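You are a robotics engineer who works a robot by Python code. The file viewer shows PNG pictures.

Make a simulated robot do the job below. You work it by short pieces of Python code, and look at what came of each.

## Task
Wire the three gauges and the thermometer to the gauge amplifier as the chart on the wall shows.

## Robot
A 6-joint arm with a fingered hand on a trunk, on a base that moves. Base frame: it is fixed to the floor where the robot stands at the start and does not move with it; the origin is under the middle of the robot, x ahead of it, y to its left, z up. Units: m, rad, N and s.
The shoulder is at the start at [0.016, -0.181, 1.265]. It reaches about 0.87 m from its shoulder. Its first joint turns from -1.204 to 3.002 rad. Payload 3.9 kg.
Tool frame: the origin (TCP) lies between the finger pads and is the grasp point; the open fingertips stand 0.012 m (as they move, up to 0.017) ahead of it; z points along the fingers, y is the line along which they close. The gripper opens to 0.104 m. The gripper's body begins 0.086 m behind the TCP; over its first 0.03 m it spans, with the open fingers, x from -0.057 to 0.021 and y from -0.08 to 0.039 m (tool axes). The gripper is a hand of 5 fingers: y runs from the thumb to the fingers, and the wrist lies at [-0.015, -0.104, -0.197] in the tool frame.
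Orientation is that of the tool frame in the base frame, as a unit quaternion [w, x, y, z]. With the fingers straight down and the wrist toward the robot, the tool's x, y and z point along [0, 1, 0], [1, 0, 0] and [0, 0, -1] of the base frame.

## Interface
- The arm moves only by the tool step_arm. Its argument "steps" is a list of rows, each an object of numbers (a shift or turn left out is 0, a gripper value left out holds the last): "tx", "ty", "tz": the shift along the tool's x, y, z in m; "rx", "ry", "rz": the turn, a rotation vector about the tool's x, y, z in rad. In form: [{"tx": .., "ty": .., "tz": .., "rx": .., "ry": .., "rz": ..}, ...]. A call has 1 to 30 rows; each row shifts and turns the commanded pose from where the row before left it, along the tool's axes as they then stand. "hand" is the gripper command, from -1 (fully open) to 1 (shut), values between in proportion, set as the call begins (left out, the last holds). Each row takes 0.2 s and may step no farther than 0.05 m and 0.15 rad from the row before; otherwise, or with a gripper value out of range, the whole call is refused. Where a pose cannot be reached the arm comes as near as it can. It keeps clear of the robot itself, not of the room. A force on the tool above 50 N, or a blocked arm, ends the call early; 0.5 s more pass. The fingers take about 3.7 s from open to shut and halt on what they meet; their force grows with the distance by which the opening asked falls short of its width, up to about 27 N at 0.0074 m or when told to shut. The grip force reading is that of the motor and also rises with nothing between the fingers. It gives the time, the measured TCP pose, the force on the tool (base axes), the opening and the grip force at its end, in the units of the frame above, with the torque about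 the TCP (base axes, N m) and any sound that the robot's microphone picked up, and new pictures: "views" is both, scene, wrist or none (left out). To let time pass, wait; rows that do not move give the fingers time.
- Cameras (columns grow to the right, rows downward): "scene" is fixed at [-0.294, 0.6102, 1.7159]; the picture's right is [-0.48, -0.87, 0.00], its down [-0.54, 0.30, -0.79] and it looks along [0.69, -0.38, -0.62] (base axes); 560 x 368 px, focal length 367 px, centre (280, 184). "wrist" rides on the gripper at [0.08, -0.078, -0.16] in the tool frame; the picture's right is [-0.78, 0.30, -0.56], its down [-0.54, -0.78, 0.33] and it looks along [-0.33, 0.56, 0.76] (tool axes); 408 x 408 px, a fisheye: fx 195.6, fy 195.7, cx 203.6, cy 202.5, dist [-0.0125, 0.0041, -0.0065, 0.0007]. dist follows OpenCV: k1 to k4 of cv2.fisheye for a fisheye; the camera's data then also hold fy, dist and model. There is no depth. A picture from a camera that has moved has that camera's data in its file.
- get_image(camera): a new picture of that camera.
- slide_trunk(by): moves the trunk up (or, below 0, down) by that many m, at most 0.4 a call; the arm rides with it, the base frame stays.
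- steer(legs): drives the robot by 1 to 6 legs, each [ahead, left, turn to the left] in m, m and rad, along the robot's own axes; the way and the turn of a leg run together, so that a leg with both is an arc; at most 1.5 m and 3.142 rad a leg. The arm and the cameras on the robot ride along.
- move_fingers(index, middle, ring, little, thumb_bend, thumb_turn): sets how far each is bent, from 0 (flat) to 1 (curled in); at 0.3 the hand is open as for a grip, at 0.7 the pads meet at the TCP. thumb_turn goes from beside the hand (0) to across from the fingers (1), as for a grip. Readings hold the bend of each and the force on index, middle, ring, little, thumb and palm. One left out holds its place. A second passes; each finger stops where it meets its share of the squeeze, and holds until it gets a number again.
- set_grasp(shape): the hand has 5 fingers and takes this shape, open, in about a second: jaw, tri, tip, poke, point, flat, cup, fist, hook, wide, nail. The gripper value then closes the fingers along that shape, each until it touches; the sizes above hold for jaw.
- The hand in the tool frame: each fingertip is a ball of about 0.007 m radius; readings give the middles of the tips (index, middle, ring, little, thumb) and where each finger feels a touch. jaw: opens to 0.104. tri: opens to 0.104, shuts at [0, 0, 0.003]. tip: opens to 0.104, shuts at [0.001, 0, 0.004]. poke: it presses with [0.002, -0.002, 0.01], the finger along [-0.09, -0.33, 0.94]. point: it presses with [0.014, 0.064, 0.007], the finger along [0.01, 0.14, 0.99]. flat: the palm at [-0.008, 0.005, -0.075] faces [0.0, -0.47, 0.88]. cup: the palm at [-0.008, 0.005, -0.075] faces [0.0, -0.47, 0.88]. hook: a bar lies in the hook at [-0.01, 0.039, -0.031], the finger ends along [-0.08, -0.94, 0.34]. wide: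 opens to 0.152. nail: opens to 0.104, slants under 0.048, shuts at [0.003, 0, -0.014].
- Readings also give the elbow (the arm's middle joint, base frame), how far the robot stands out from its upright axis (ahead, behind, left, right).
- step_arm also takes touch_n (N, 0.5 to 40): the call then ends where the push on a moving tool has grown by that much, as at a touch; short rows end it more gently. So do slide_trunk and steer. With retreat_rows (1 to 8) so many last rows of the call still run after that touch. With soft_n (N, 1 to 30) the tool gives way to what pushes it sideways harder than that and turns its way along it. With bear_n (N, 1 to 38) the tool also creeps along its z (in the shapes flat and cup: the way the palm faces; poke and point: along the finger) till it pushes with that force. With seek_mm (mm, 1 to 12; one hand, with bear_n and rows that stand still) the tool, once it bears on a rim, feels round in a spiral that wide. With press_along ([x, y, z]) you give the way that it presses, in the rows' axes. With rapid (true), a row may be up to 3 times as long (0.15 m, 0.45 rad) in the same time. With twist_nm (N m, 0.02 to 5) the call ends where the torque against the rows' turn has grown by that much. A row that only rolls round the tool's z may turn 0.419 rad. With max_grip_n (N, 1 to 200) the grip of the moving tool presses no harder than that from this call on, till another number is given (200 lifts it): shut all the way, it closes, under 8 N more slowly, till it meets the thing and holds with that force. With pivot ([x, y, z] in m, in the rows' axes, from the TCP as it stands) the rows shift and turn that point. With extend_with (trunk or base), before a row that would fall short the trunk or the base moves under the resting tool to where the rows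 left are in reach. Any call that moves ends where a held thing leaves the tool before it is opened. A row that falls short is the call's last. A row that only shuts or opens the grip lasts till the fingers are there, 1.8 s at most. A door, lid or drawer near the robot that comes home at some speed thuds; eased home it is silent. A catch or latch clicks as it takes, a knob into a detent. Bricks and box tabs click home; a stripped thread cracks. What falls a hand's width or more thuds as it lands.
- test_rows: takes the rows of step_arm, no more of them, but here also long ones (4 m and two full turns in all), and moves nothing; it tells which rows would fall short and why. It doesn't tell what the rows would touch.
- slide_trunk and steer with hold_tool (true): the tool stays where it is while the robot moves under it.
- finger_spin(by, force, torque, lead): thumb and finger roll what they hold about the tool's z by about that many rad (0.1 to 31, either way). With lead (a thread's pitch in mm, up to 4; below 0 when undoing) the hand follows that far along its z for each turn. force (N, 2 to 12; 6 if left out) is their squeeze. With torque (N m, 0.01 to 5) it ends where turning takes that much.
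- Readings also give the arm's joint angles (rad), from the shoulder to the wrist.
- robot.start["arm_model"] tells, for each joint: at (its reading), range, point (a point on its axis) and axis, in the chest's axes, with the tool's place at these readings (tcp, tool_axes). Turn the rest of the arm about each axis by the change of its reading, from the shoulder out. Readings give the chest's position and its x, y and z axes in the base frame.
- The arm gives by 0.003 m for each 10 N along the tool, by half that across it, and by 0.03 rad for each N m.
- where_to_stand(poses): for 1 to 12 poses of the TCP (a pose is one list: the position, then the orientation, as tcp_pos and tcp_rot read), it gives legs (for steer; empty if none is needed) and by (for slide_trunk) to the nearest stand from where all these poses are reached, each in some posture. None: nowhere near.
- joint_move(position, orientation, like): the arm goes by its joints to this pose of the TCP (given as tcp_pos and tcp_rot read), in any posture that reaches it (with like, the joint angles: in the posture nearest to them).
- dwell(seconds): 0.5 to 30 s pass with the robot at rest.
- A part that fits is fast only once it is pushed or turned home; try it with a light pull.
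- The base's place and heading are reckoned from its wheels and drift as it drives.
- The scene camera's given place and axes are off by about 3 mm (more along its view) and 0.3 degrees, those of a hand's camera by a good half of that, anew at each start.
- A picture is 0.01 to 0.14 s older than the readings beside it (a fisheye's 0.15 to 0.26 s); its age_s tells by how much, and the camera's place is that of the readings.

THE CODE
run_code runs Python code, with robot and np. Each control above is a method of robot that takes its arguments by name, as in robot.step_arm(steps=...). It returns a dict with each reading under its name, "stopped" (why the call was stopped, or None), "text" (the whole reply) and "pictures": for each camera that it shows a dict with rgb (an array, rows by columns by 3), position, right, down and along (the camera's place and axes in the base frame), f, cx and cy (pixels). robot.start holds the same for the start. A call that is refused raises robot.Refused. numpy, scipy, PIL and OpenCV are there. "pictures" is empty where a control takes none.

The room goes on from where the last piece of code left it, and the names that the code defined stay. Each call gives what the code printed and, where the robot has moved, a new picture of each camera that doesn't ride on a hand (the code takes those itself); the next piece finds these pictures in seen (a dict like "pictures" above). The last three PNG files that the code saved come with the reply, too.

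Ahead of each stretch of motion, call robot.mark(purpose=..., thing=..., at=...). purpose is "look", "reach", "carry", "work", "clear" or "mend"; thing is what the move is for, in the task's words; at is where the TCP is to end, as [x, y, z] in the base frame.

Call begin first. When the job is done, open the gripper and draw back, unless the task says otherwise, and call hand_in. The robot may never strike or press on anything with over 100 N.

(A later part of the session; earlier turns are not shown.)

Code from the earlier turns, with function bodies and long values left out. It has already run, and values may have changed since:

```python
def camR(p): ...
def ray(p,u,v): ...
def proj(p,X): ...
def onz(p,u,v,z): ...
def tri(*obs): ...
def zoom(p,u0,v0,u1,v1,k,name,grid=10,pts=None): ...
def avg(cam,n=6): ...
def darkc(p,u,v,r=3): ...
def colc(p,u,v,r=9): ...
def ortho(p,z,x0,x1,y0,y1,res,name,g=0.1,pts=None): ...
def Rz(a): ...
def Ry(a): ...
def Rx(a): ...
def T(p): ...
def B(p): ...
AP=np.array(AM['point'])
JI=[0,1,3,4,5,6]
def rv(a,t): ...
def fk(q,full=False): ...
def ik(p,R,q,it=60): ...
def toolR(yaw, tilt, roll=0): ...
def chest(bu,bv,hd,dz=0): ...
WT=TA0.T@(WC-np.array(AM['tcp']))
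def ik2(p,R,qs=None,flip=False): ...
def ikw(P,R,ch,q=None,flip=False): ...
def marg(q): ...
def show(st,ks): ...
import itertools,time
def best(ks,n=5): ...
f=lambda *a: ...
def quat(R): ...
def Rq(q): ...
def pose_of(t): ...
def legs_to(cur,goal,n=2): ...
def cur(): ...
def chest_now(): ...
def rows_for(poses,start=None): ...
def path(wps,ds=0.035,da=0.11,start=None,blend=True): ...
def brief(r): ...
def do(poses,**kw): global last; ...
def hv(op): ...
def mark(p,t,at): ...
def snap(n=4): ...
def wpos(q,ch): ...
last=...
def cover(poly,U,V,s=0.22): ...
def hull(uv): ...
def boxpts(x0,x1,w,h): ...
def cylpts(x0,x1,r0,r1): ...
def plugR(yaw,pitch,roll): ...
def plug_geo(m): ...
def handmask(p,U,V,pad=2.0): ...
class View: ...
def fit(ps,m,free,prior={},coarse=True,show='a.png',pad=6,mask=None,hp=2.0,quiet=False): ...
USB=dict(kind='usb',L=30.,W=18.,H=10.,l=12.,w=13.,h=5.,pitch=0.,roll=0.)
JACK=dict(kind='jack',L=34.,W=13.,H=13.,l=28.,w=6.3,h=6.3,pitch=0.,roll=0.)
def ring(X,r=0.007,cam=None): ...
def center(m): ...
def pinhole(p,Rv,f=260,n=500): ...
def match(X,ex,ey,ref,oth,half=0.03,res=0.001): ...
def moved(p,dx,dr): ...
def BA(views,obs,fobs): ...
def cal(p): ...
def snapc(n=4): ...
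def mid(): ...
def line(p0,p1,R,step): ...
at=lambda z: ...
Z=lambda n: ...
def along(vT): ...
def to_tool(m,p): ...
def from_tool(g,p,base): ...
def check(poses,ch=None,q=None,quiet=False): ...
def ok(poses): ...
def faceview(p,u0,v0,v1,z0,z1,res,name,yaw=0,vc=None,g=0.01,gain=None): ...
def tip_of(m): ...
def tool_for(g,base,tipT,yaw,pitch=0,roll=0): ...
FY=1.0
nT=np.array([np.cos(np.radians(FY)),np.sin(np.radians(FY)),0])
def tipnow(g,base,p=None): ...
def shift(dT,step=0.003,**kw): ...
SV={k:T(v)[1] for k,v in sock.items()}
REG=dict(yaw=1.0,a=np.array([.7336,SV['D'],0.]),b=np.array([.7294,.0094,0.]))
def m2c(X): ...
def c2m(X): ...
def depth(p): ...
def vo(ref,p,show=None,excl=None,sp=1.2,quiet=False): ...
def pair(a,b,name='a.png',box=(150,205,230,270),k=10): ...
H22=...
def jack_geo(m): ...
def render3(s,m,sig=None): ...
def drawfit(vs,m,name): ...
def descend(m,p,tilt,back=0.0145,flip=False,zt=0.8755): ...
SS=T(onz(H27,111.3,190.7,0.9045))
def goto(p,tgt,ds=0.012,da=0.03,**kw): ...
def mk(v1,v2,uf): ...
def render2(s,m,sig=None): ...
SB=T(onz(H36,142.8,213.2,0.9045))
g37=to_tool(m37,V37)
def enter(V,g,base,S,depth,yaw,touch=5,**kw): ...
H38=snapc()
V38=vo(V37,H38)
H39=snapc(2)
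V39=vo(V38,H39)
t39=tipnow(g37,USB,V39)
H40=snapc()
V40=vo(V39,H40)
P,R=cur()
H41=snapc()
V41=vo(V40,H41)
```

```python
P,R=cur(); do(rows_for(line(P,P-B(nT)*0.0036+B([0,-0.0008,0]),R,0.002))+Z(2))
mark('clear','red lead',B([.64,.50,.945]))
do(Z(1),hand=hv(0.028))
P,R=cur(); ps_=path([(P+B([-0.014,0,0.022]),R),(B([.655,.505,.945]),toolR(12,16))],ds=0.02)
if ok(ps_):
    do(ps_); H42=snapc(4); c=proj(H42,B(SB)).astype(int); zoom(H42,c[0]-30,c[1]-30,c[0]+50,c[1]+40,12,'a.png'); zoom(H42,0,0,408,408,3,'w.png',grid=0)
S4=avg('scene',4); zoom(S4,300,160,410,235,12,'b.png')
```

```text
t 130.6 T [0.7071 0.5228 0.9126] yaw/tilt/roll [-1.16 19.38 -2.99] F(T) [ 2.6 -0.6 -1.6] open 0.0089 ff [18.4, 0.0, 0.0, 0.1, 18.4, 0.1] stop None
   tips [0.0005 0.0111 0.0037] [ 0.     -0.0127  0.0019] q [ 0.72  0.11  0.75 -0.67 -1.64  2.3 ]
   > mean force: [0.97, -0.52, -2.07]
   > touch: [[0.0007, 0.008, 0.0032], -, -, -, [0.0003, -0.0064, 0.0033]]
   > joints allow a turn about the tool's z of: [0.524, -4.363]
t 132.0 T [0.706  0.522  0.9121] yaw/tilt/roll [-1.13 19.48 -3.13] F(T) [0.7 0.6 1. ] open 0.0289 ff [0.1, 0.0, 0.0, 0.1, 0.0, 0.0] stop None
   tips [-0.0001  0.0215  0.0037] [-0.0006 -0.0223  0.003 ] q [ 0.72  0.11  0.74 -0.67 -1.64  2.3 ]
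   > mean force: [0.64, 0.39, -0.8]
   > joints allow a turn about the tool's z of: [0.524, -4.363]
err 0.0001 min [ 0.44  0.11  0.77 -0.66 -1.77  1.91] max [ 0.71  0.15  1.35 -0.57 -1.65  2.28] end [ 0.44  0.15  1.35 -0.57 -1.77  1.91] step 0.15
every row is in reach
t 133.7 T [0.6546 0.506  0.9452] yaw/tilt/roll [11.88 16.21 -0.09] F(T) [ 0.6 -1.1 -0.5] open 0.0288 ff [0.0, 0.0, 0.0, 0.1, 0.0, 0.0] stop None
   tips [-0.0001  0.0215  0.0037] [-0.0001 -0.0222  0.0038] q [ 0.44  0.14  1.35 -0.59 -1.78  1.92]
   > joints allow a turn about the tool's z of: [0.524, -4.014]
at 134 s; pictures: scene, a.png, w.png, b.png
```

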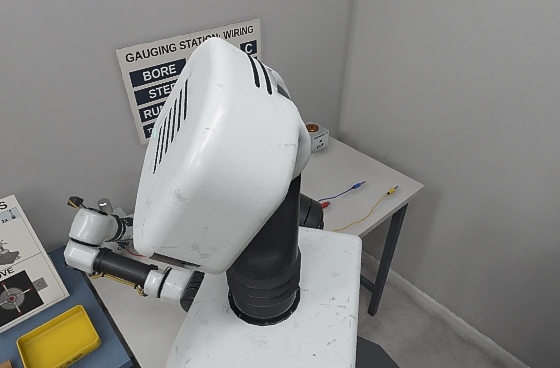

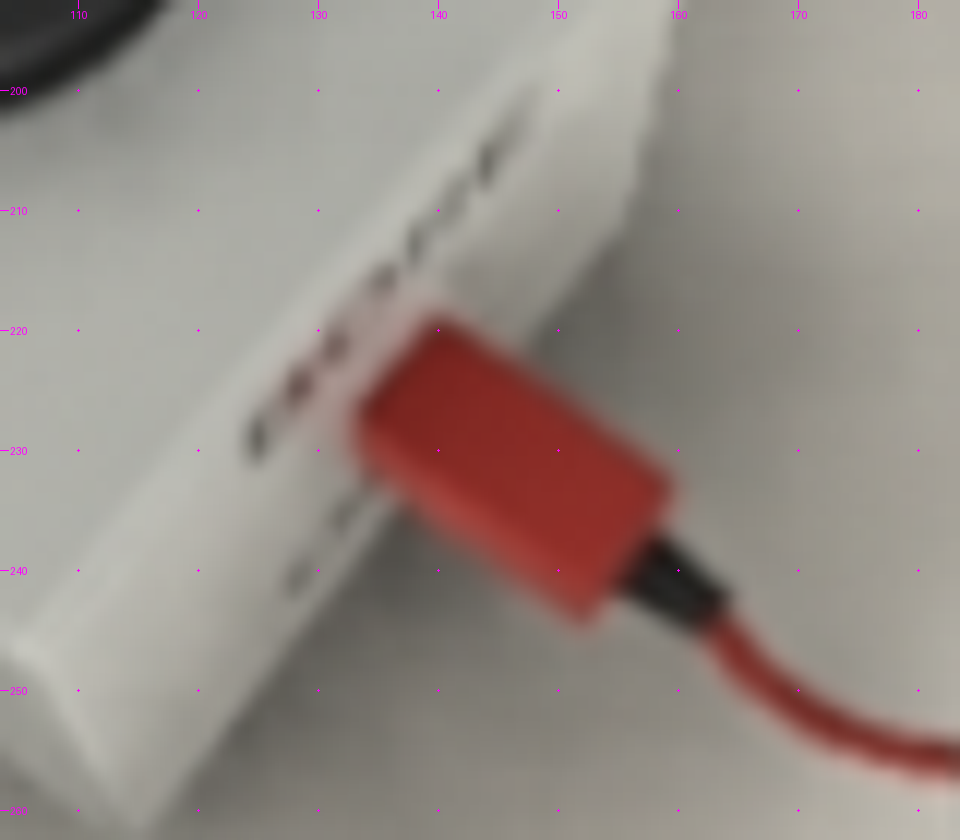

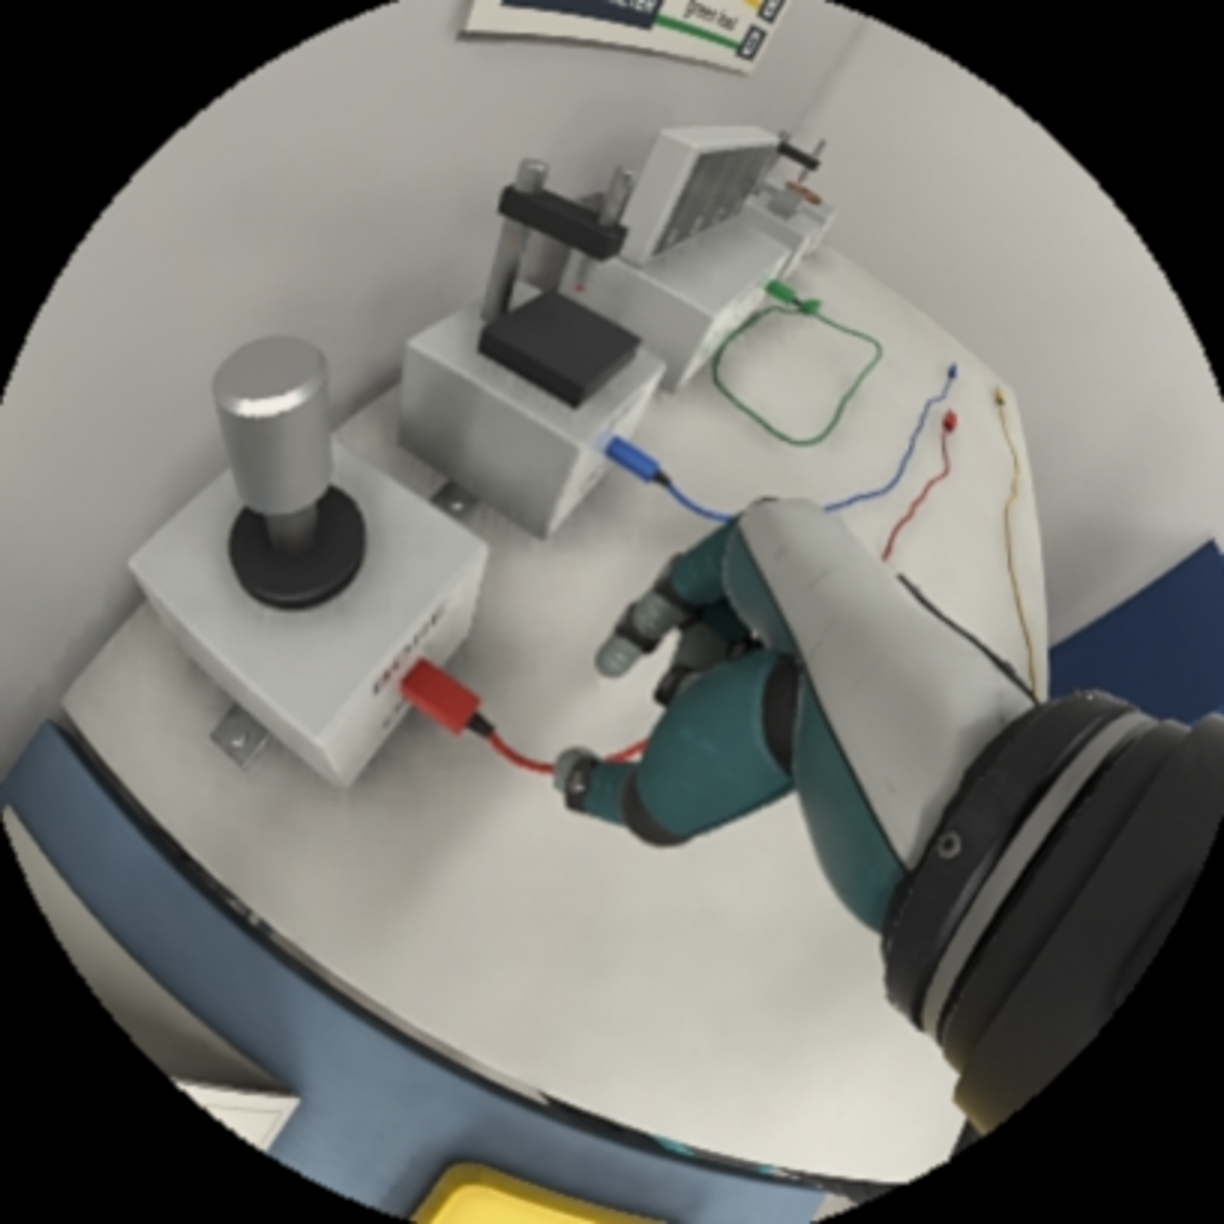

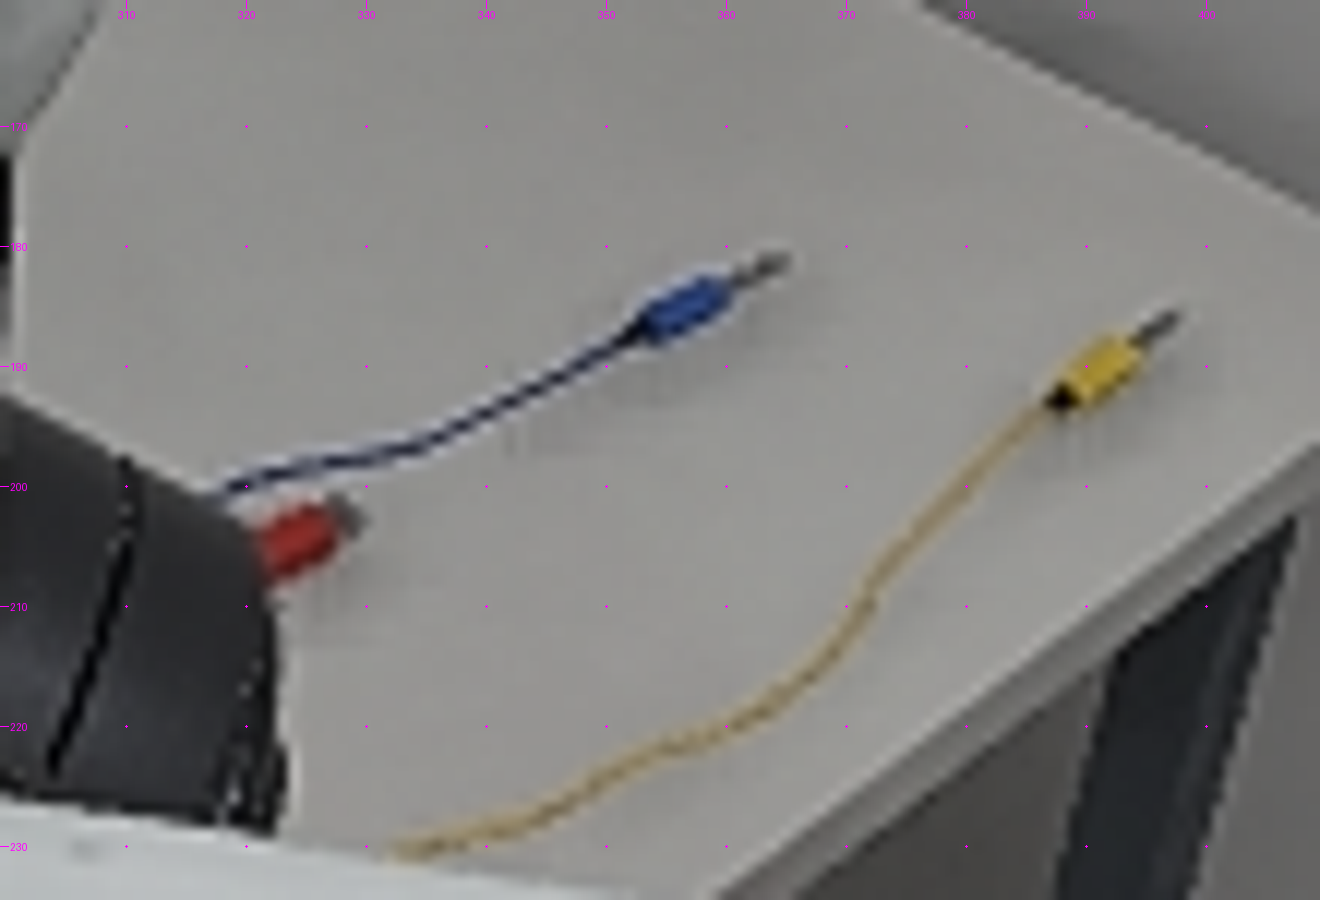

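```python
def ends(p,a,b,z=0.866):
    A=T(onz(p,*a,z));Bq=T(onz(p,*b,z));d=(A-Bq)/np.linalg.norm(A-Bq);return Bq+d*0.015,np.degrees(np.arctan2(d[1],d[0]))
print('bR',ends(S4,(365.3,181),(353,187)),'rR',ends(S4,(329,202),(320.7,206.5)))
REG.update(a=np.array([.7336,SV['D'],0.]),b=np.array([.7300,.0100,0.]))
c=T(onz(H22,219,161,.866))*1000; mgR=fit([H22],dict(USB,u=c[0]-3,v=c[1]-15,z=865.3,yaw=-100),['u','v','yaw'],show='a.png'); print('gR map',c2m(T(center(mgR))))
def ikq(P,R,ch):
    if np.linalg.norm(P+R@WT-ch[0]-ch[1]@AP[1])>0.66: return None
    q,e=ikw(P,R,ch)
    if e>1e-3 or marg(q)<-0.1: return None
    q,e=ik(ch[1].T@(P-ch[0]),ch[1].T@R,q,15)
    return q if e<5e-4 else None
def score(q):
    if q is None: return -1
    return min(marg(q),q[3]-0.45,1.3-q[1],(q[1]-0.02)*2 if q[0]<0.45 else 1,-q[5]-0.35)
def chest2(bu,bv,hd,dz): 
    Rb=Rz(np.radians(hd)); return B([bu,bv,0])+Rb@np.array([-0.026-dz*0.1,-0.005,1.265+dz]),Rb@Ry(0.022*(1-dz/0.07))
TK={}
for tl in (-18,):
    TK.update({'bR':(.455,-.262,.885,81,tl),'rR':(.464,-.094,.885,84,tl),'yR':(.36,-.339,.885,90,-22),'gR':(.69,-.118,.875,78,tl)})
    for k in('A','B','C','THERM'): TK[k+'b']=(.722,SV[k],.91,180,tl)
    TK['RUNb']=(.722,SV['RUNOUT'],.91,180,-22)
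for tl in (8,20): TK['yL%d'%tl]=(.346,.354,.885,91,tl);TK['B%d'%tl]=(.722,SV['B'],.91,0,tl);TK['Bp%d'%tl]=(.65,SV['B'],.91,0,tl);TK['RUN%d'%tl]=(.722,SV['RUNOUT'],.91,0,tl)
t0=time.time();res={}
for bu in (-0.03,0.03):
  for bv in np.arange(-0.2,0.55,0.05):
    for hd in (12,25,38,50,62,75,88):
      for dz in (0.07,):
        ch=chest2(bu,bv,hd,dz); res[(bu,round(bv,2),hd,dz)]={k:score(ikq(B(t[:3]),toolR(t[3],t[4]),ch)) for k,t in TK.items()}
print(time.time()-t0)
for ks in (['bR','Ab','rR','Cb'],['bR','Ab','rR','Cb','yR','Bb'],['bR','Ab','rR','Cb','yR','RUNb'],['bR','Ab','rR','Cb','gR','THERMb'],['bR','Ab','rR','Cb','gR','THERMb','yR','RUNb'],['gR','THERMb','yR','RUNb'],['yL8','B8','Bp8'],['yL20','B20','Bp20'],['yL8','RUN8'],['yL20','RUN20'],['bR','Ab','rR','Cb','yL20','B20'],['rR','Cb','yL20','B20']): best(ks,4)
```

```text
bR (array([ 0.4628, -0.2657,  0.866 ]), np.float64(-96.6005615562958)) rR (array([ 0.4676, -0.0965,  0.866 ]), np.float64(-94.2134357808527))
{'u': '681.99±0.43', 'v': '-116.99±0.58', 'yaw': '-104.54±1.02'} rms 4.6
gR map [ 0.6873 -0.1181  0.8653]
6.454004287719727
['bR', 'Ab', 'rR', 'Cb'] [(0.1, (0.03, -0.15, 75.0, 0.07)), (0.1, (0.03, -0.2, 88.0, 0.07)), (-0.03, (0.03, -0.0, 50.0, 0.07)), (-0.09, (0.03, -0.2, 75.0, 0.07))]
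['bR', 'Ab', 'rR', 'Cb', 'yR', 'Bb'] [(-0.09, (0.03, -0.2, 75.0, 0.07)), (-1.0, (0.03, 0.5, 88.0, 0.07)), (-1.0, (0.03, 0.5, 75.0, 0.07)), (-1.0, (0.03, 0.5, 62.0, 0.07))]
['bR', 'Ab', 'rR', 'Cb', 'yR', 'RUNb'] [(-1.0, (0.03, 0.5, 88.0, 0.07)), (-1.0, (0.03, 0.5, 75.0, 0.07)), (-1.0, (0.03, 0.5, 62.0, 0.07)), (-1.0, (0.03, 0.5, 50.0, 0.07))]
['bR', 'Ab', 'rR', 'Cb', 'gR', 'THERMb'] [(-0.18, (0.03, -0.1, 62.0, 0.07)), (-0.41, (0.03, -0.05, 50.0, 0.07)), (-1.0, (0.03, 0.5, 88.0, 0.07)), (-1.0, (0.03, 0.5, 75.0, 0.07))]
['bR', 'Ab', 'rR', 'Cb', 'gR', 'THERMb', 'yR', 'RUNb'] [(-1.0, (0.03, 0.5, 88.0, 0.07)), (-1.0, (0.03, 0.5, 75.0, 0.07)), (-1.0, (0.03, 0.5, 62.0, 0.07)), (-1.0, (0.03, 0.5, 50.0, 0.07))]
['gR', 'THERMb', 'yR', 'RUNb'] [(0.19, (-0.03, -0.2, 62.0, 0.07)), (0.18, (0.03, -0.1, 50.0, 0.07)), (0.1, (0.03, -0.15, 50.0, 0.07)), (-0.13, (0.03, -0.2, 62.0, 0.07))]
['yL8', 'B8', 'Bp8'] [(0.18, (-0.03, 0.4, 62.0, 0.07)), (0.1, (0.03, 0.5, 50.0, 0.07)), (0.09, (0.03, 0.5, 38.0, 0.07)), (0.03, (-0.03, 0.45, 62.0, 0.07))]
['yL20', 'B20', 'Bp20'] [(0.23, (-0.03, 0.45, 50.0, 0.07)), (0.21, (-0.03, 0.4, 50.0, 0.07)), (0.21, (-0.03, 0.35, 62.0, 0.07)), (0.18, (0.03, 0.5, 38.0, 0.07))]
['yL8', 'RUN8'] [(0.19, (-0.03, -0.15, 88.0, 0.07)), (0.14, (0.03, -0.2, 88.0, 0.07)), (0.14, (-0.03, -0.2, 88.0, 0.07)), (0.06, (-0.03, -0.15, 75.0, 0.07))]
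['yL20', 'RUN20'] [(0.25, (-0.03, -0.2, 88.0, 0.07)), (0.06, (-0.03, -0.15, 75.0, 0.07)), (0.02, (-0.03, -0.2, 75.0, 0.07)), (-0.35, (-0.03, -0.15, 88.0, 0.07))]
['bR', 'Ab', 'rR', 'Cb', 'yL20', 'B20'] [(-1.0, (0.03, 0.5, 88.0, 0.07)), (-1.0, (0.03, 0.5, 75.0, 0.07)), (-1.0, (0.03, 0.5, 62.0, 0.07)), (-1.0, (0.03, 0.5, 50.0, 0.07))]
['rR', 'Cb', 'yL20', 'B20'] [(-0.6, (0.03, -0.15, 88.0, 0.07)), (-0.74, (-0.03, -0.0, 75.0, 0.07)), (-1.0, (0.03, 0.5, 88.0, 0.07)), (-1.0, (0.03, 0.5, 75.0, 0.07))]
at 134 s; pictures: a.png
```

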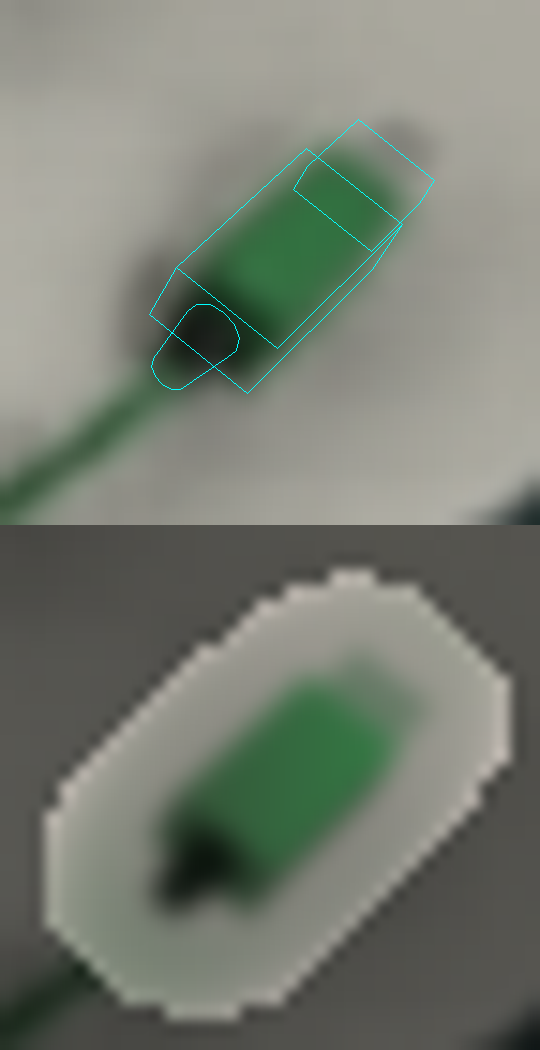

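```python
TK={}
for tl in (-16,-26):
    for k,t in {'bR':(.463,-.266,.885,83),'rR':(.468,-.096,.885,86),'yR':(.36,-.339,.885,90),'gR':(.687,-.118,.875,76)}.items(): TK[(k,tl)]=t+(tl,)
    for k in('A','B','C','THERM','RUNOUT'): TK[(k,tl)]=(.722,SV[k],.91,180,tl)
for tl in (8,20):
    TK[('yL',tl)]=(.346,.354,.885,91,tl)
    for k,t in {'bR':(.463,-.266,.875,-97),'rR':(.468,-.096,.875,-94),'yR':(.36,-.339,.875,-90)}.items(): TK[(k,tl)]=t+(tl,)
    for k in('A','B','C','RUNOUT'): TK[(k,tl)]=(.722,SV[k],.91,0,tl)
t0=time.time();res={}
for bu in (-0.03,0.04):
  for bv in np.arange(-0.15,0.6,0.05):
    for hd in (12,22,32,42,52,62):
      for dz in (-0.1,0,0.07):
        ch=chest2(bu,bv,hd,dz); d={}
        for k,t in TK.items():
            q=ikq(B(t[:3]),toolR(t[3],t[4]),ch); d[k]=score(q)
            if q is not None and k[1]>0 and k[0] in('bR','rR','yR') and q[6]<0:d[k]=-1
        e={}
        for a,b in (('bR','A'),('rR','C'),('yR','B'),('yR','RUNOUT'),('yL','B'),('yL','RUNOUT'),('gR','THERM')):
            e[a+b]=max([(min(d[(a,tl)],d[(b,tl)]),tl) for tl in (-16,-26,8,20) if (a,tl) in d and (b,tl) in d])
        res[(bu,round(bv,2),hd,dz)]=e
print(time.time()-t0)
def best2(ks,n=4):
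    l=sorted([(min(d[k][0] for k in ks),s,[d[k][1] for k in ks]) for s,d in res.items()],reverse=True)[:n]; print(ks,[(round(float(a),2),tuple(map(float,s)),t) for a,s,t in l if a>0])
for ks in (['bRA'],['rRC'],['bRA','rRC'],['yLB'],['yLB','rRC'],['yLB','bRA'],['yLB','yRRUNOUT'],['yLB','bRA','rRC'],['gRTHERM','yRRUNOUT'],['gRTHERM','rRC'],['gRTHERM','bRA'],['gRTHERM','bRA','rRC'],['yRRUNOUT','bRA','rRC'],['gRTHERM','yRRUNOUT','rRC']): best2(ks)
```

```text
35.87934613227844
['bRA'] [(0.42, (0.04, 0.0, 42.0, 0.07), [-26]), (0.42, (0.04, 0.1, 32.0, 0.07), [-26]), (0.42, (0.04, 0.05, 42.0, 0.07), [-26]), (0.38, (0.04, 0.2, 22.0, 0.07), [-26])]
['rRC'] [(0.51, (-0.03, 0.1, 52.0, 0.07), [-26]), (0.51, (0.04, 0.25, 32.0, 0.07), [-26]), (0.5, (0.04, 0.2, 32.0, 0.07), [-26]), (0.5, (-0.03, 0.15, 52.0, 0.07), [-26])]
['bRA', 'rRC'] [(0.29, (0.04, 0.15, 32.0, 0.07), [-26, -16]), (0.27, (0.04, 0.25, 22.0, 0.07), [-26, -26]), (0.25, (-0.03, -0.05, 62.0, 0.07), [-26, -16]), (0.21, (0.04, 0.2, 22.0, 0.07), [-26, -26])]
['yLB'] [(0.23, (-0.03, 0.45, 52.0, 0.07), [20]), (0.21, (-0.03, 0.35, 62.0, 0.07), [20]), (0.21, (-0.03, 0.4, 52.0, 0.07), [20]), (0.21, (-0.03, 0.4, 62.0, 0.07), [20])]
['yLB', 'rRC'] []
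['yLB', 'bRA'] []
['yLB', 'yRRUNOUT'] []
['yLB', 'bRA', 'rRC'] []
['gRTHERM', 'yRRUNOUT'] [(0.25, (0.04, -0.1, 42.0, 0.07), [-16, -26]), (0.2, (0.04, -0.05, 42.0, 0.07), [-26, -26]), (0.17, (0.04, -0.15, 52.0, 0.07), [-16, -16]), (0.16, (0.04, -0.1, 52.0, 0.07), [-16, -26])]
['gRTHERM', 'rRC'] [(0.08, (0.04, 0.0, 52.0, 0.07), [-26, -16])]
['gRTHERM', 'bRA'] [(0.29, (0.04, -0.05, 42.0, 0.07), [-26, -26]), (0.24, (0.04, 0.0, 32.0, 0.0), [-26, -26]), (0.24, (0.04, -0.05, 42.0, 0.0), [-16, -26]), (0.16, (0.04, -0.1, 52.0, 0.07), [-16, -26])]
['gRTHERM', 'bRA', 'rRC'] [(0.08, (0.04, 0.0, 52.0, 0.07), [-26, -26, -16])]
['yRRUNOUT', 'bRA', 'rRC'] []
['gRTHERM', 'yRRUNOUT', 'rRC'] []
at 134 s; pictures: none, as the robot has not moved
```

```python
def pscore(st,wps):
    ch=chest2(*st); return min(score(ikq(B(t[:3]),toolR(t[3],t[4]),ch)) for t in wps)
out=[]
for tl in (10,15,20):
    wps=[(.346,.354,.872,91,tl),(.346,.354,.905,91,tl),(.45,.30,.92,60,tl),(.55,.22,.92,30,tl),(.64,.105,.912,0,tl),(.725,.105,.91,0,tl)]
    for bu in (-0.06,-0.03,0,0.025):
        for bv in (0.36,0.4,0.44,0.48,0.52):
            for hd in (32,38,44,50,56):
                out.append((pscore((bu,bv,hd,0.07),wps),tl,bu,bv,hd))
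for o in sorted(out,reverse=True)[:12]:print(np.round(o,2))
x=last['robot x, y, heading'];print(c2m(T([x[0],x[1],0])),np.degrees(x[2])-1,last['chest position'])
```

```text
[ 0.16 20.   -0.03  0.44 50.  ]
[ 0.15 20.    0.    0.48 44.  ]
[ 0.15 20.   -0.03  0.4  50.  ]
[ 0.15 20.   -0.03  0.4  56.  ]
[ 0.14 20.    0.02  0.52 32.  ]
[ 0.13 20.    0.    0.48 38.  ]
[ 0.13 15.   -0.03  0.4  56.  ]
[ 0.13 10.   -0.03  0.4  56.  ]
[ 0.12 15.    0.02  0.52 38.  ]
[ 0.12 20.    0.    0.44 38.  ]
[ 0.12 15.   -0.03  0.4  50.  ]
[ 0.12 20.    0.02  0.48 44.  ]
[0.0299 0.5397 0.    ] 48.67544083784237 [-0.1178, 0.5082, 1.3364]
at 134 s; pictures: none, as the robot has not moved
```

```python
ch=chest2(-0.03,0.42,51,0.07)
for t in wps: print(np.round(ikq(B(t[:3]),toolR(t[3],t[4]),ch)[JI],2))
def drive(bu,bv,hd,n=1):
    global last
    g=B(m2c([bu,bv,0])); L=legs_to(last['robot x, y, heading'],[g[0],g[1],np.radians(hd+REG['yaw'])],n); print(np.round(L,3)); last=robot.steer(legs=L); brief(last)
    x=last['robot x, y, heading'];print('base',c2m(T([x[0],x[1],0])),np.degrees(x[2])-REG['yaw'])
yL=m2c([.346,.354,.872]); mark('reach','yellow lead',B(yL))
drive(-0.03,0.42,50.5)
H43=snapc(4)
for tl in (16,20):
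    wp=[([.45,.39,.925],62,tl),(yL+[0,0,.03],92,tl),(yL,92,tl),(yL+[0,0,.03],92,tl),([.45,.31,.92],60,tl),([.55,.235,.92],30,tl),([.64,.12,.912],0,tl),([.72,.12,.91],0,tl)]
    ok(path([(B(a),toolR(y,t)) for a,y,t in wp],ds=0.06,da=0.2))
zoom(H43,0,0,408,408,3,'w.png',grid=0,pts=[proj(H43,B(x)) for x in (SS,SB,yL)])
```

```text
[-0.75  0.3   2.26 -0.15 -0.84  1.12]
[-0.78  0.38  2.36 -0.13 -0.93  1.18]
[-0.59  0.62  2.23 -0.17 -1.26  1.8 ]
[-0.35  0.78  1.94  0.   -1.49  2.15]
[ 0.01  0.81  1.38  0.1  -1.55  2.28]
[ 0.51  0.67  0.75 -0.14 -1.28  2.05]
[[-0.12  -0.059  0.032]]
t 135.9 T [0.5976 0.4053 0.9444] yaw/tilt/roll [13.81 16.24 -0.25] F(T) [ 0.5  0.4 -0.4] open 0.0288 ff [0.1, 0.0, 0.0, 0.0, 0.1, 0.0] stop None
   tips [-0.0001  0.0215  0.0037] [-0.0001 -0.0222  0.0038] q [ 0.44  0.14  1.35 -0.59 -1.78  1.92]
base [-0.0291  0.4166  0.    ] 50.2224268846956
err 0.0001 min [-0.71  0.12  0.61 -0.58 -1.75  1.01] max [ 0.62  0.78  2.36  0.1  -0.99  2.17] end [ 0.62  0.65  0.61 -0.18 -1.29  1.99] step 0.35
every row is in reach
err 0.0001 min [-0.76  0.13  0.73 -0.58 -1.75  1.12] max [ 0.53  0.79  2.35  0.08 -0.9   2.25] end [ 0.53  0.66  0.73 -0.16 -1.29  2.06] step 0.32
every row is in reach
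at 136 s; pictures: scene, w.png
```

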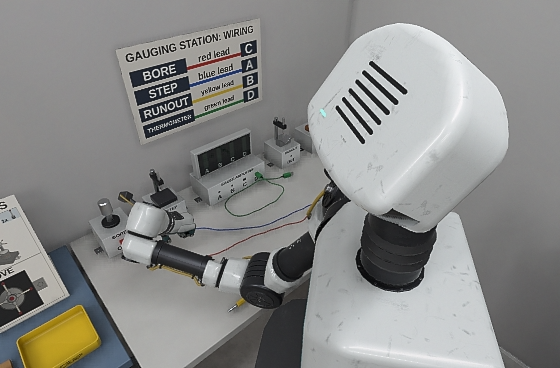

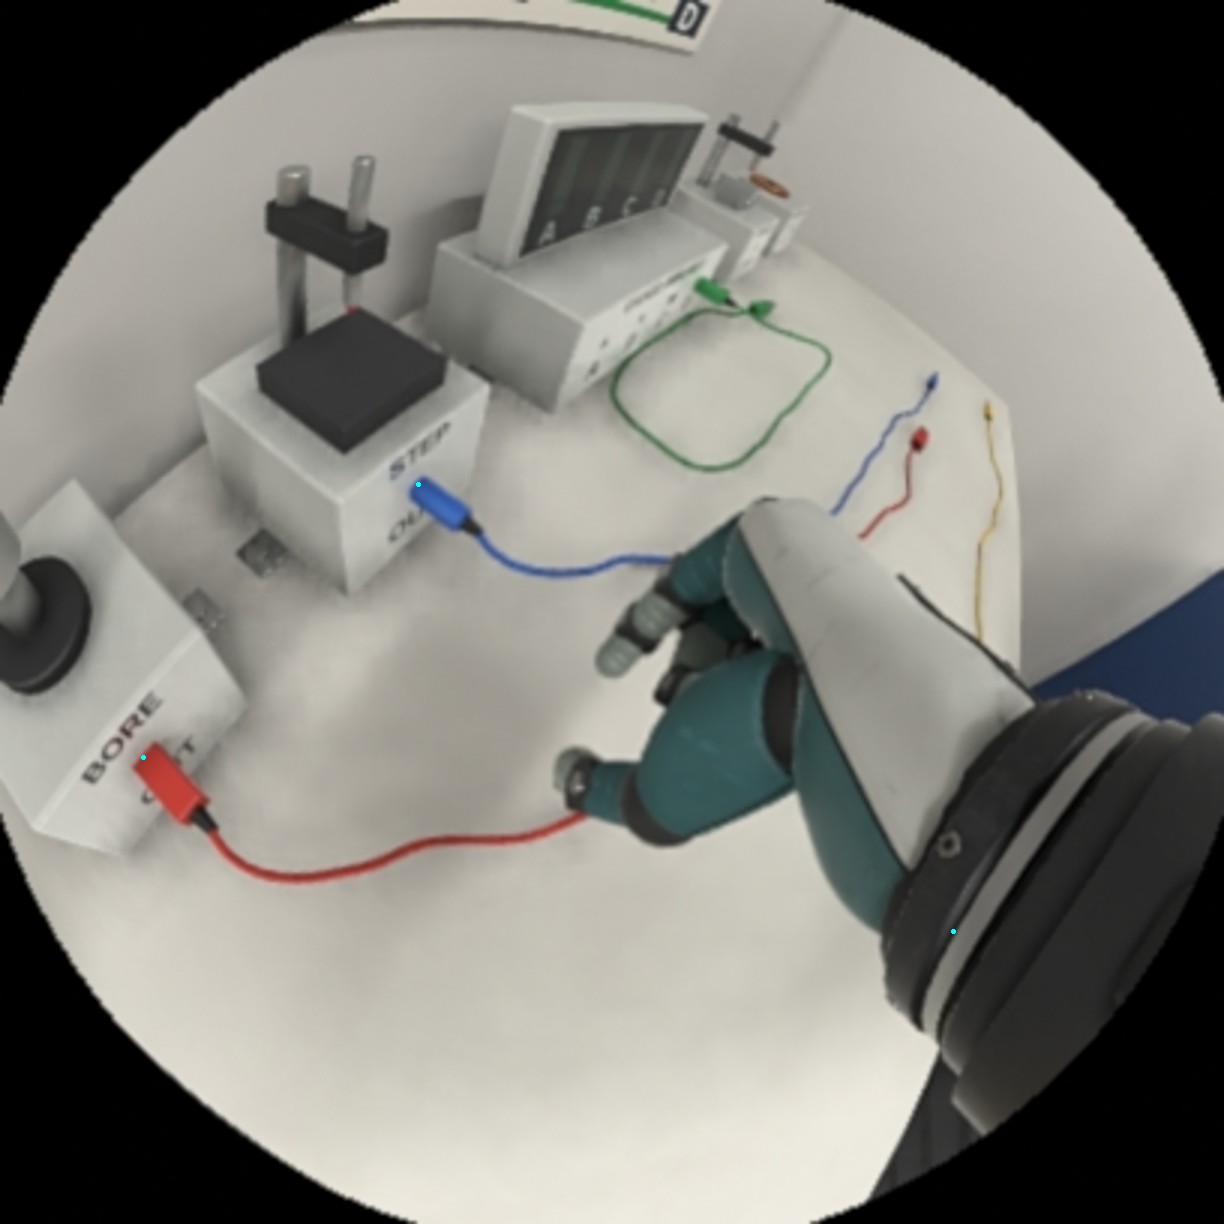

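```python
ps_=path([(B([.45,.39,.925]),toolR(62,17)),(B(yL+[-0.001,0,.03]),toolR(92.5,17))],ds=0.035,da=0.12)
if ok(ps_):
    do(ps_); H44=snapc()
    my=fit([H44],dict(JACK,u=yL[0]*1000,v=yL[1]*1000+14,z=866.7,yaw=92.5),['u','v','yaw'],show='b.png')
    zoom(H44,130,170,270,310,8,'c.png')
```

```text
err 0.0000 min [-0.73  0.13  1.4  -0.58 -1.76  1.04] max [ 0.4   0.29  2.37 -0.14 -1.    1.88] end [-0.73  0.29  2.37 -0.14 -1.    1.04] step 0.12
every row is in reach
t 139.8 T [0.3361 0.3643 0.9027] yaw/tilt/roll [92.21 17.3  -0.02] F(T) [0.1 0.1 0. ] open 0.0288 ff [0.0, 0.1, 0.0, 0.0, 0.1, 0.0] stop None
   tips [-0.0001  0.0215  0.0037] [-0.0001 -0.0222  0.0038] q [-0.72  0.26  2.37 -0.14 -1.02  1.02]
   > joints allow a turn about the tool's z of: [0.349, -3.491]
{'u': '341.98±0.08', 'v': '374.15±0.14', 'yaw': '91.93±0.28'} rms 5.0
at 140 s; pictures: scene, b.png, c.png
```

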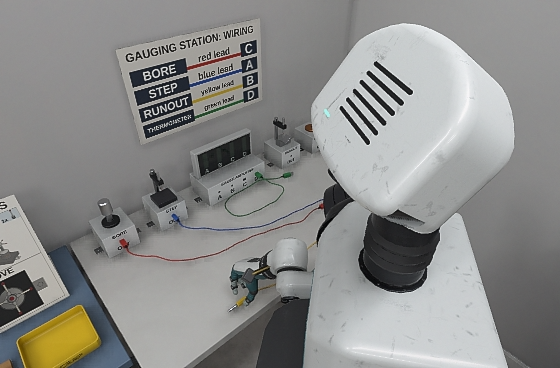

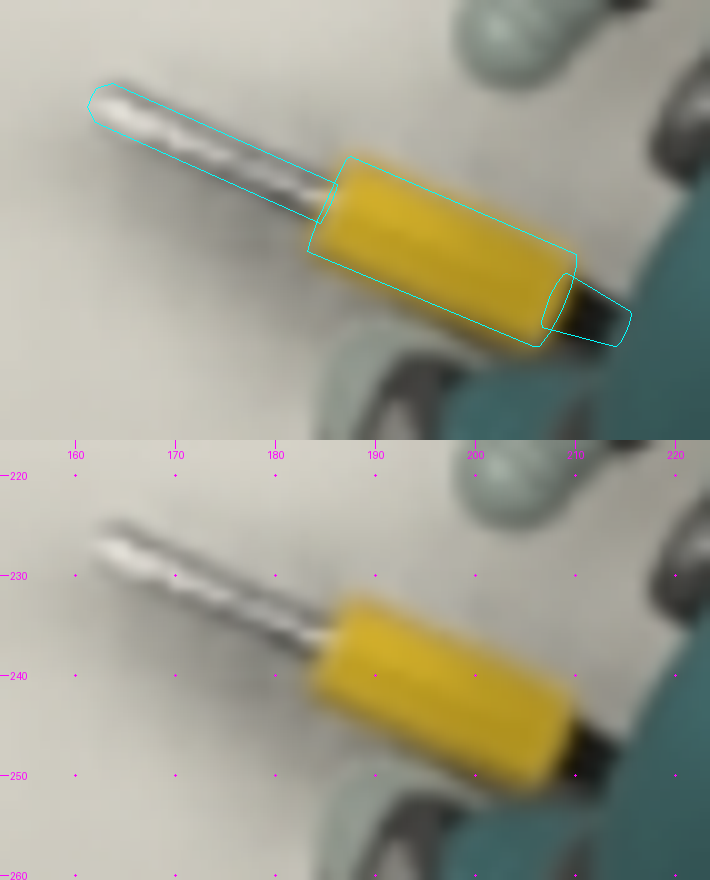

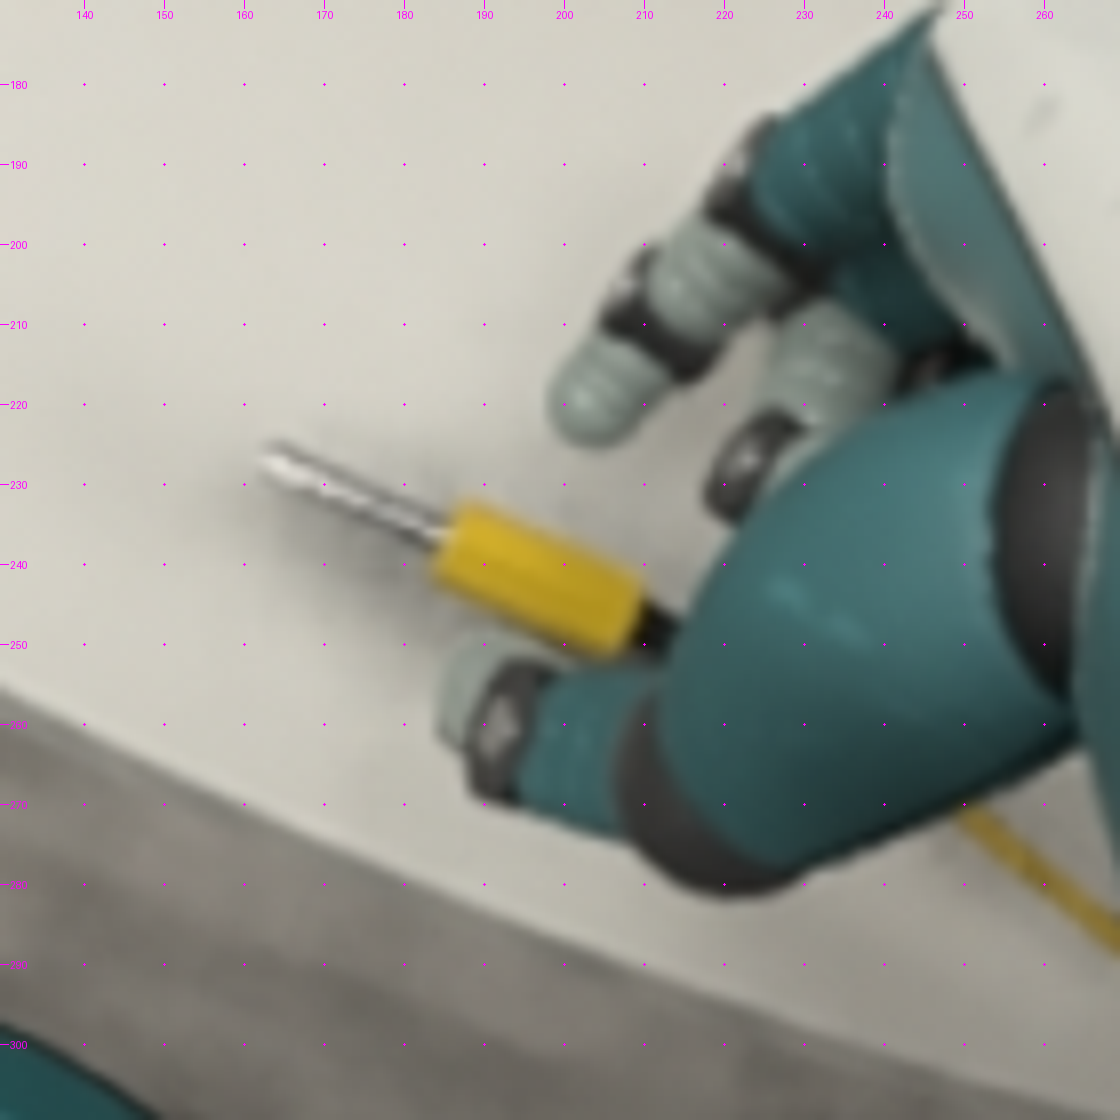

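```python
def pick(m,p,tilt,back=0.015,flip=False):
    descend(m,p,tilt,back=back,flip=flip,zt=0.874)
    Ha=snapc(); mm=fit([Ha],m,['u','v','yaw'],coarse=False,show=None); g=to_tool(mm,Ha); c=g[0]-g[1][:,0]*back; print('centre in tool',c,g[1][:,0])
    if abs(c[1]+0.0015)>0.003 or Ha['tp'][2]>0.877: pair(p,Ha); return Ha,mm,None
    do(Z(5),hand=1.0,bear_n=4,press_along=along([0,0,-1]),max_grip_n=15)
    Hb=snapc(); fr=['u','v','z','yaw','pitch']+(['roll'] if m['kind']=='usb' else [])
    mb_=fit([Hb],mm,fr,prior={'z':.5,'pitch':1.0,'roll':2},coarse=False,show=None); pair(Ha,Hb,box=(150,205,230,270))
    return Hb,mb_,to_tool(mb_,Hb)
H45,m45,g45=pick(my,H44,17,back=0.0155)
```

```text
err 0.0001 min [-0.73  0.3   2.25 -0.15 -1.    1.05] max [-0.71  0.31  2.36 -0.14 -0.9   1.08] end [-0.71  0.3   2.25 -0.15 -0.9   1.08] step 0.02
every row is in reach
t 143.1 T [0.3448 0.3564 0.873 ] yaw/tilt/roll [92.25 17.19 -0.26] F(T) [0.  0.  1.2] open 0.0289 ff [0.0, 0.0, 0.0, 0.1, 0.3, 0.0] stop stopped in row 14: the force on the tool changed by as much as was asked; the commanded pose now lies on the row's line, as far along as the tool got
   tips [-0.0001  0.0215  0.0037] [-0.0001 -0.0222  0.0038] q [-0.71  0.29  2.26 -0.15 -0.91  1.06]
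   > joints allow a turn about the tool's z of: [0.698, -1.222]
   > stopped in row 14: the force on the tool changed by as much as was asked; the commanded pose now lies on the row's line, as far along as the tool got
{'u': '341.96±0.06', 'v': '373.02±0.10', 'yaw': '92.20±0.20'} rms 5.1
centre in tool [-0.0005 -0.0017  0.0066] [ 0.9556 -0.0003  0.2947]
t 145.6 T [0.3447 0.3565 0.8728] yaw/tilt/roll [92.42 17.09 -0.36] F(T) [0.2 0.2 2.2] open 0.0078 ff [15.0, 0.0, 0.0, 0.1, 15.8, 0.0] stop None
   tips [0.001  0.0091 0.0046] [ 0.0001 -0.0132  0.003 ] q [-0.71  0.29  2.26 -0.15 -0.91  1.06]
   > mean force: [-0.48, 0.36, 4.13]
   > touch: [[0.0006, 0.0045, 0.0039], -, -, -, [0.0003, -0.0093, 0.0042]]
   > joints allow a turn about the tool's z of: [0.698, -1.047]
{'u': '342.64±0.22', 'v': '372.87±0.12', 'z': '866.28±0.47', 'yaw': '91.57±0.55', 'pitch': '-0.90±0.94'} rms 8.4
at 146 s; pictures: scene, a.png
```

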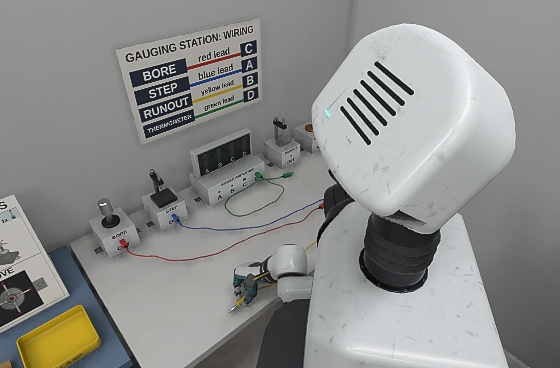

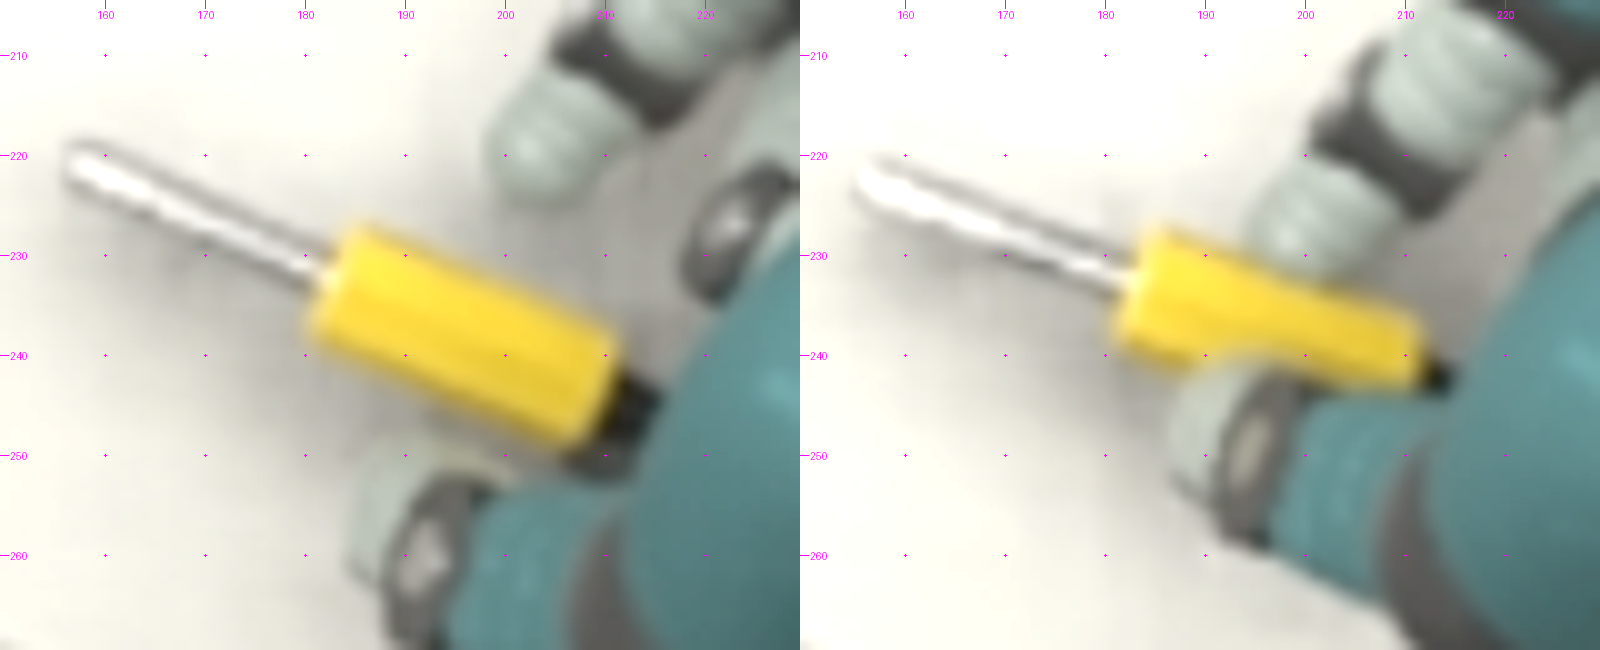

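```python
def cost(p,m,**kw):
    return View(p,m,6,**kw)
def fitms(p,m,free,prior,yaws=(-3,0,3),show=None,**kw):
    v=View(p,m,7,**kw); out=[]
    for dy in yaws:
        m1=dict(m); R0=plugR(m['yaw'],m['pitch'],0);R1=plugR(m['yaw']+dy,m['pitch'],0);d=T(R1[:,0]-R0[:,0])*15; m1.update(yaw=m['yaw']+dy,u=m['u']+d[0],v=m['v']+d[1])
        mm=fit([p],m1,free,prior=prior,coarse=False,show=None,quiet=True,**kw); out.append((np.sqrt(np.mean(v.render(mm)**2)),mm))
    out.sort(key=lambda x:x[0]); print([(round(c,2),round(mm['yaw'],1)) for c,mm in out]); mm=out[0][1]; print({k:round(float(mm[k]),2) for k in free})
    if show: drawfit([View(p,mm,6,**kw)],mm,show)
    return mm
m45=fitms(H45,dict(m45,z=866.7,pitch=0,yaw=94),['u','v','yaw'],{}); g45=to_tool(m45,H45)
SBb=m2c([.7336,SV['B'],.9045]); mark('carry','yellow lead',B(SBb+[-.017,0,.007]))
P,R=cur(); ps_=line(P,P+[0,0,.012],R,0.006); ps_+=path([(B([.37,.35,.91]),toolR(85,17)),(B([.46,.30,.93]),toolR(58,17)),(B([.55,.215,.93]),toolR(26,17)),tool_for(g45,JACK,SBb-0.04*nT,FY+1)],ds=0.033,da=0.11,start=ps_[-1])
if ok(ps_):
    do(ps_); H46=snapc(6); m=from_tool(g45,H46,JACK); print({k:round(float(m[k]),1) for k in('u','v','z','yaw','pitch')})
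    m46=fitms(H46,m,['u','v','z','yaw','pitch'],{'z':.5,'pitch':1},show='b.png'); pair(H45,H46,box=(145,200,225,265))
    zoom(H46,70,130,230,290,7,'c.png',pts=[proj(H46,B(m2c([.7336,SV[k],.9045]))) for k in 'ABCD'])
```

```text
[(np.float64(7.29), 96.5), (np.float64(8.2), 92.0), (np.float64(8.2), 92.1)]
{'u': 341.48, 'v': 372.82, 'yaw': 96.53}
err 0.0001 min [-0.73  0.33  1.25 -0.16 -1.62  1.09] max [ 0.15  0.81  2.33  0.1  -0.91  2.2 ] end [ 0.15  0.75  1.25  0.05 -1.59  2.2 ] step 0.14
every row is in reach
t 150.8 T [0.6411 0.1177 0.9092] yaw/tilt/roll [-1.99 17.17 -0.43] F(T) [-1.1 -0.2  0. ] open 0.0078 ff [6.3, 0.1, 0.0, 0.0, 6.0, 0.1] stop None
   tips [0.0018 0.0101 0.0044] [ 0.0008 -0.0139  0.0025] q [ 0.13  0.75  1.29  0.04 -1.61  2.21]
   > touch: [[0.0008, 0.0046, 0.0052], -, -, -, [-0.0004, -0.0077, 0.0052]]
   > joints allow a turn about the tool's z of: [1.222, -1.571]
{'u': 657.8, 'v': 119.7, 'z': 903.7, 'yaw': 2.1, 'pitch': 0.0}
[(np.float64(5.58), -0.6), (np.float64(5.58), -0.7), (np.float64(5.58), -0.6)]
{'u': 658.22, 'v': 119.96, 'z': 903.74, 'yaw': -0.62, 'pitch': 0.01}
at 151 s; pictures: scene, b.png, a.png, c.png
```

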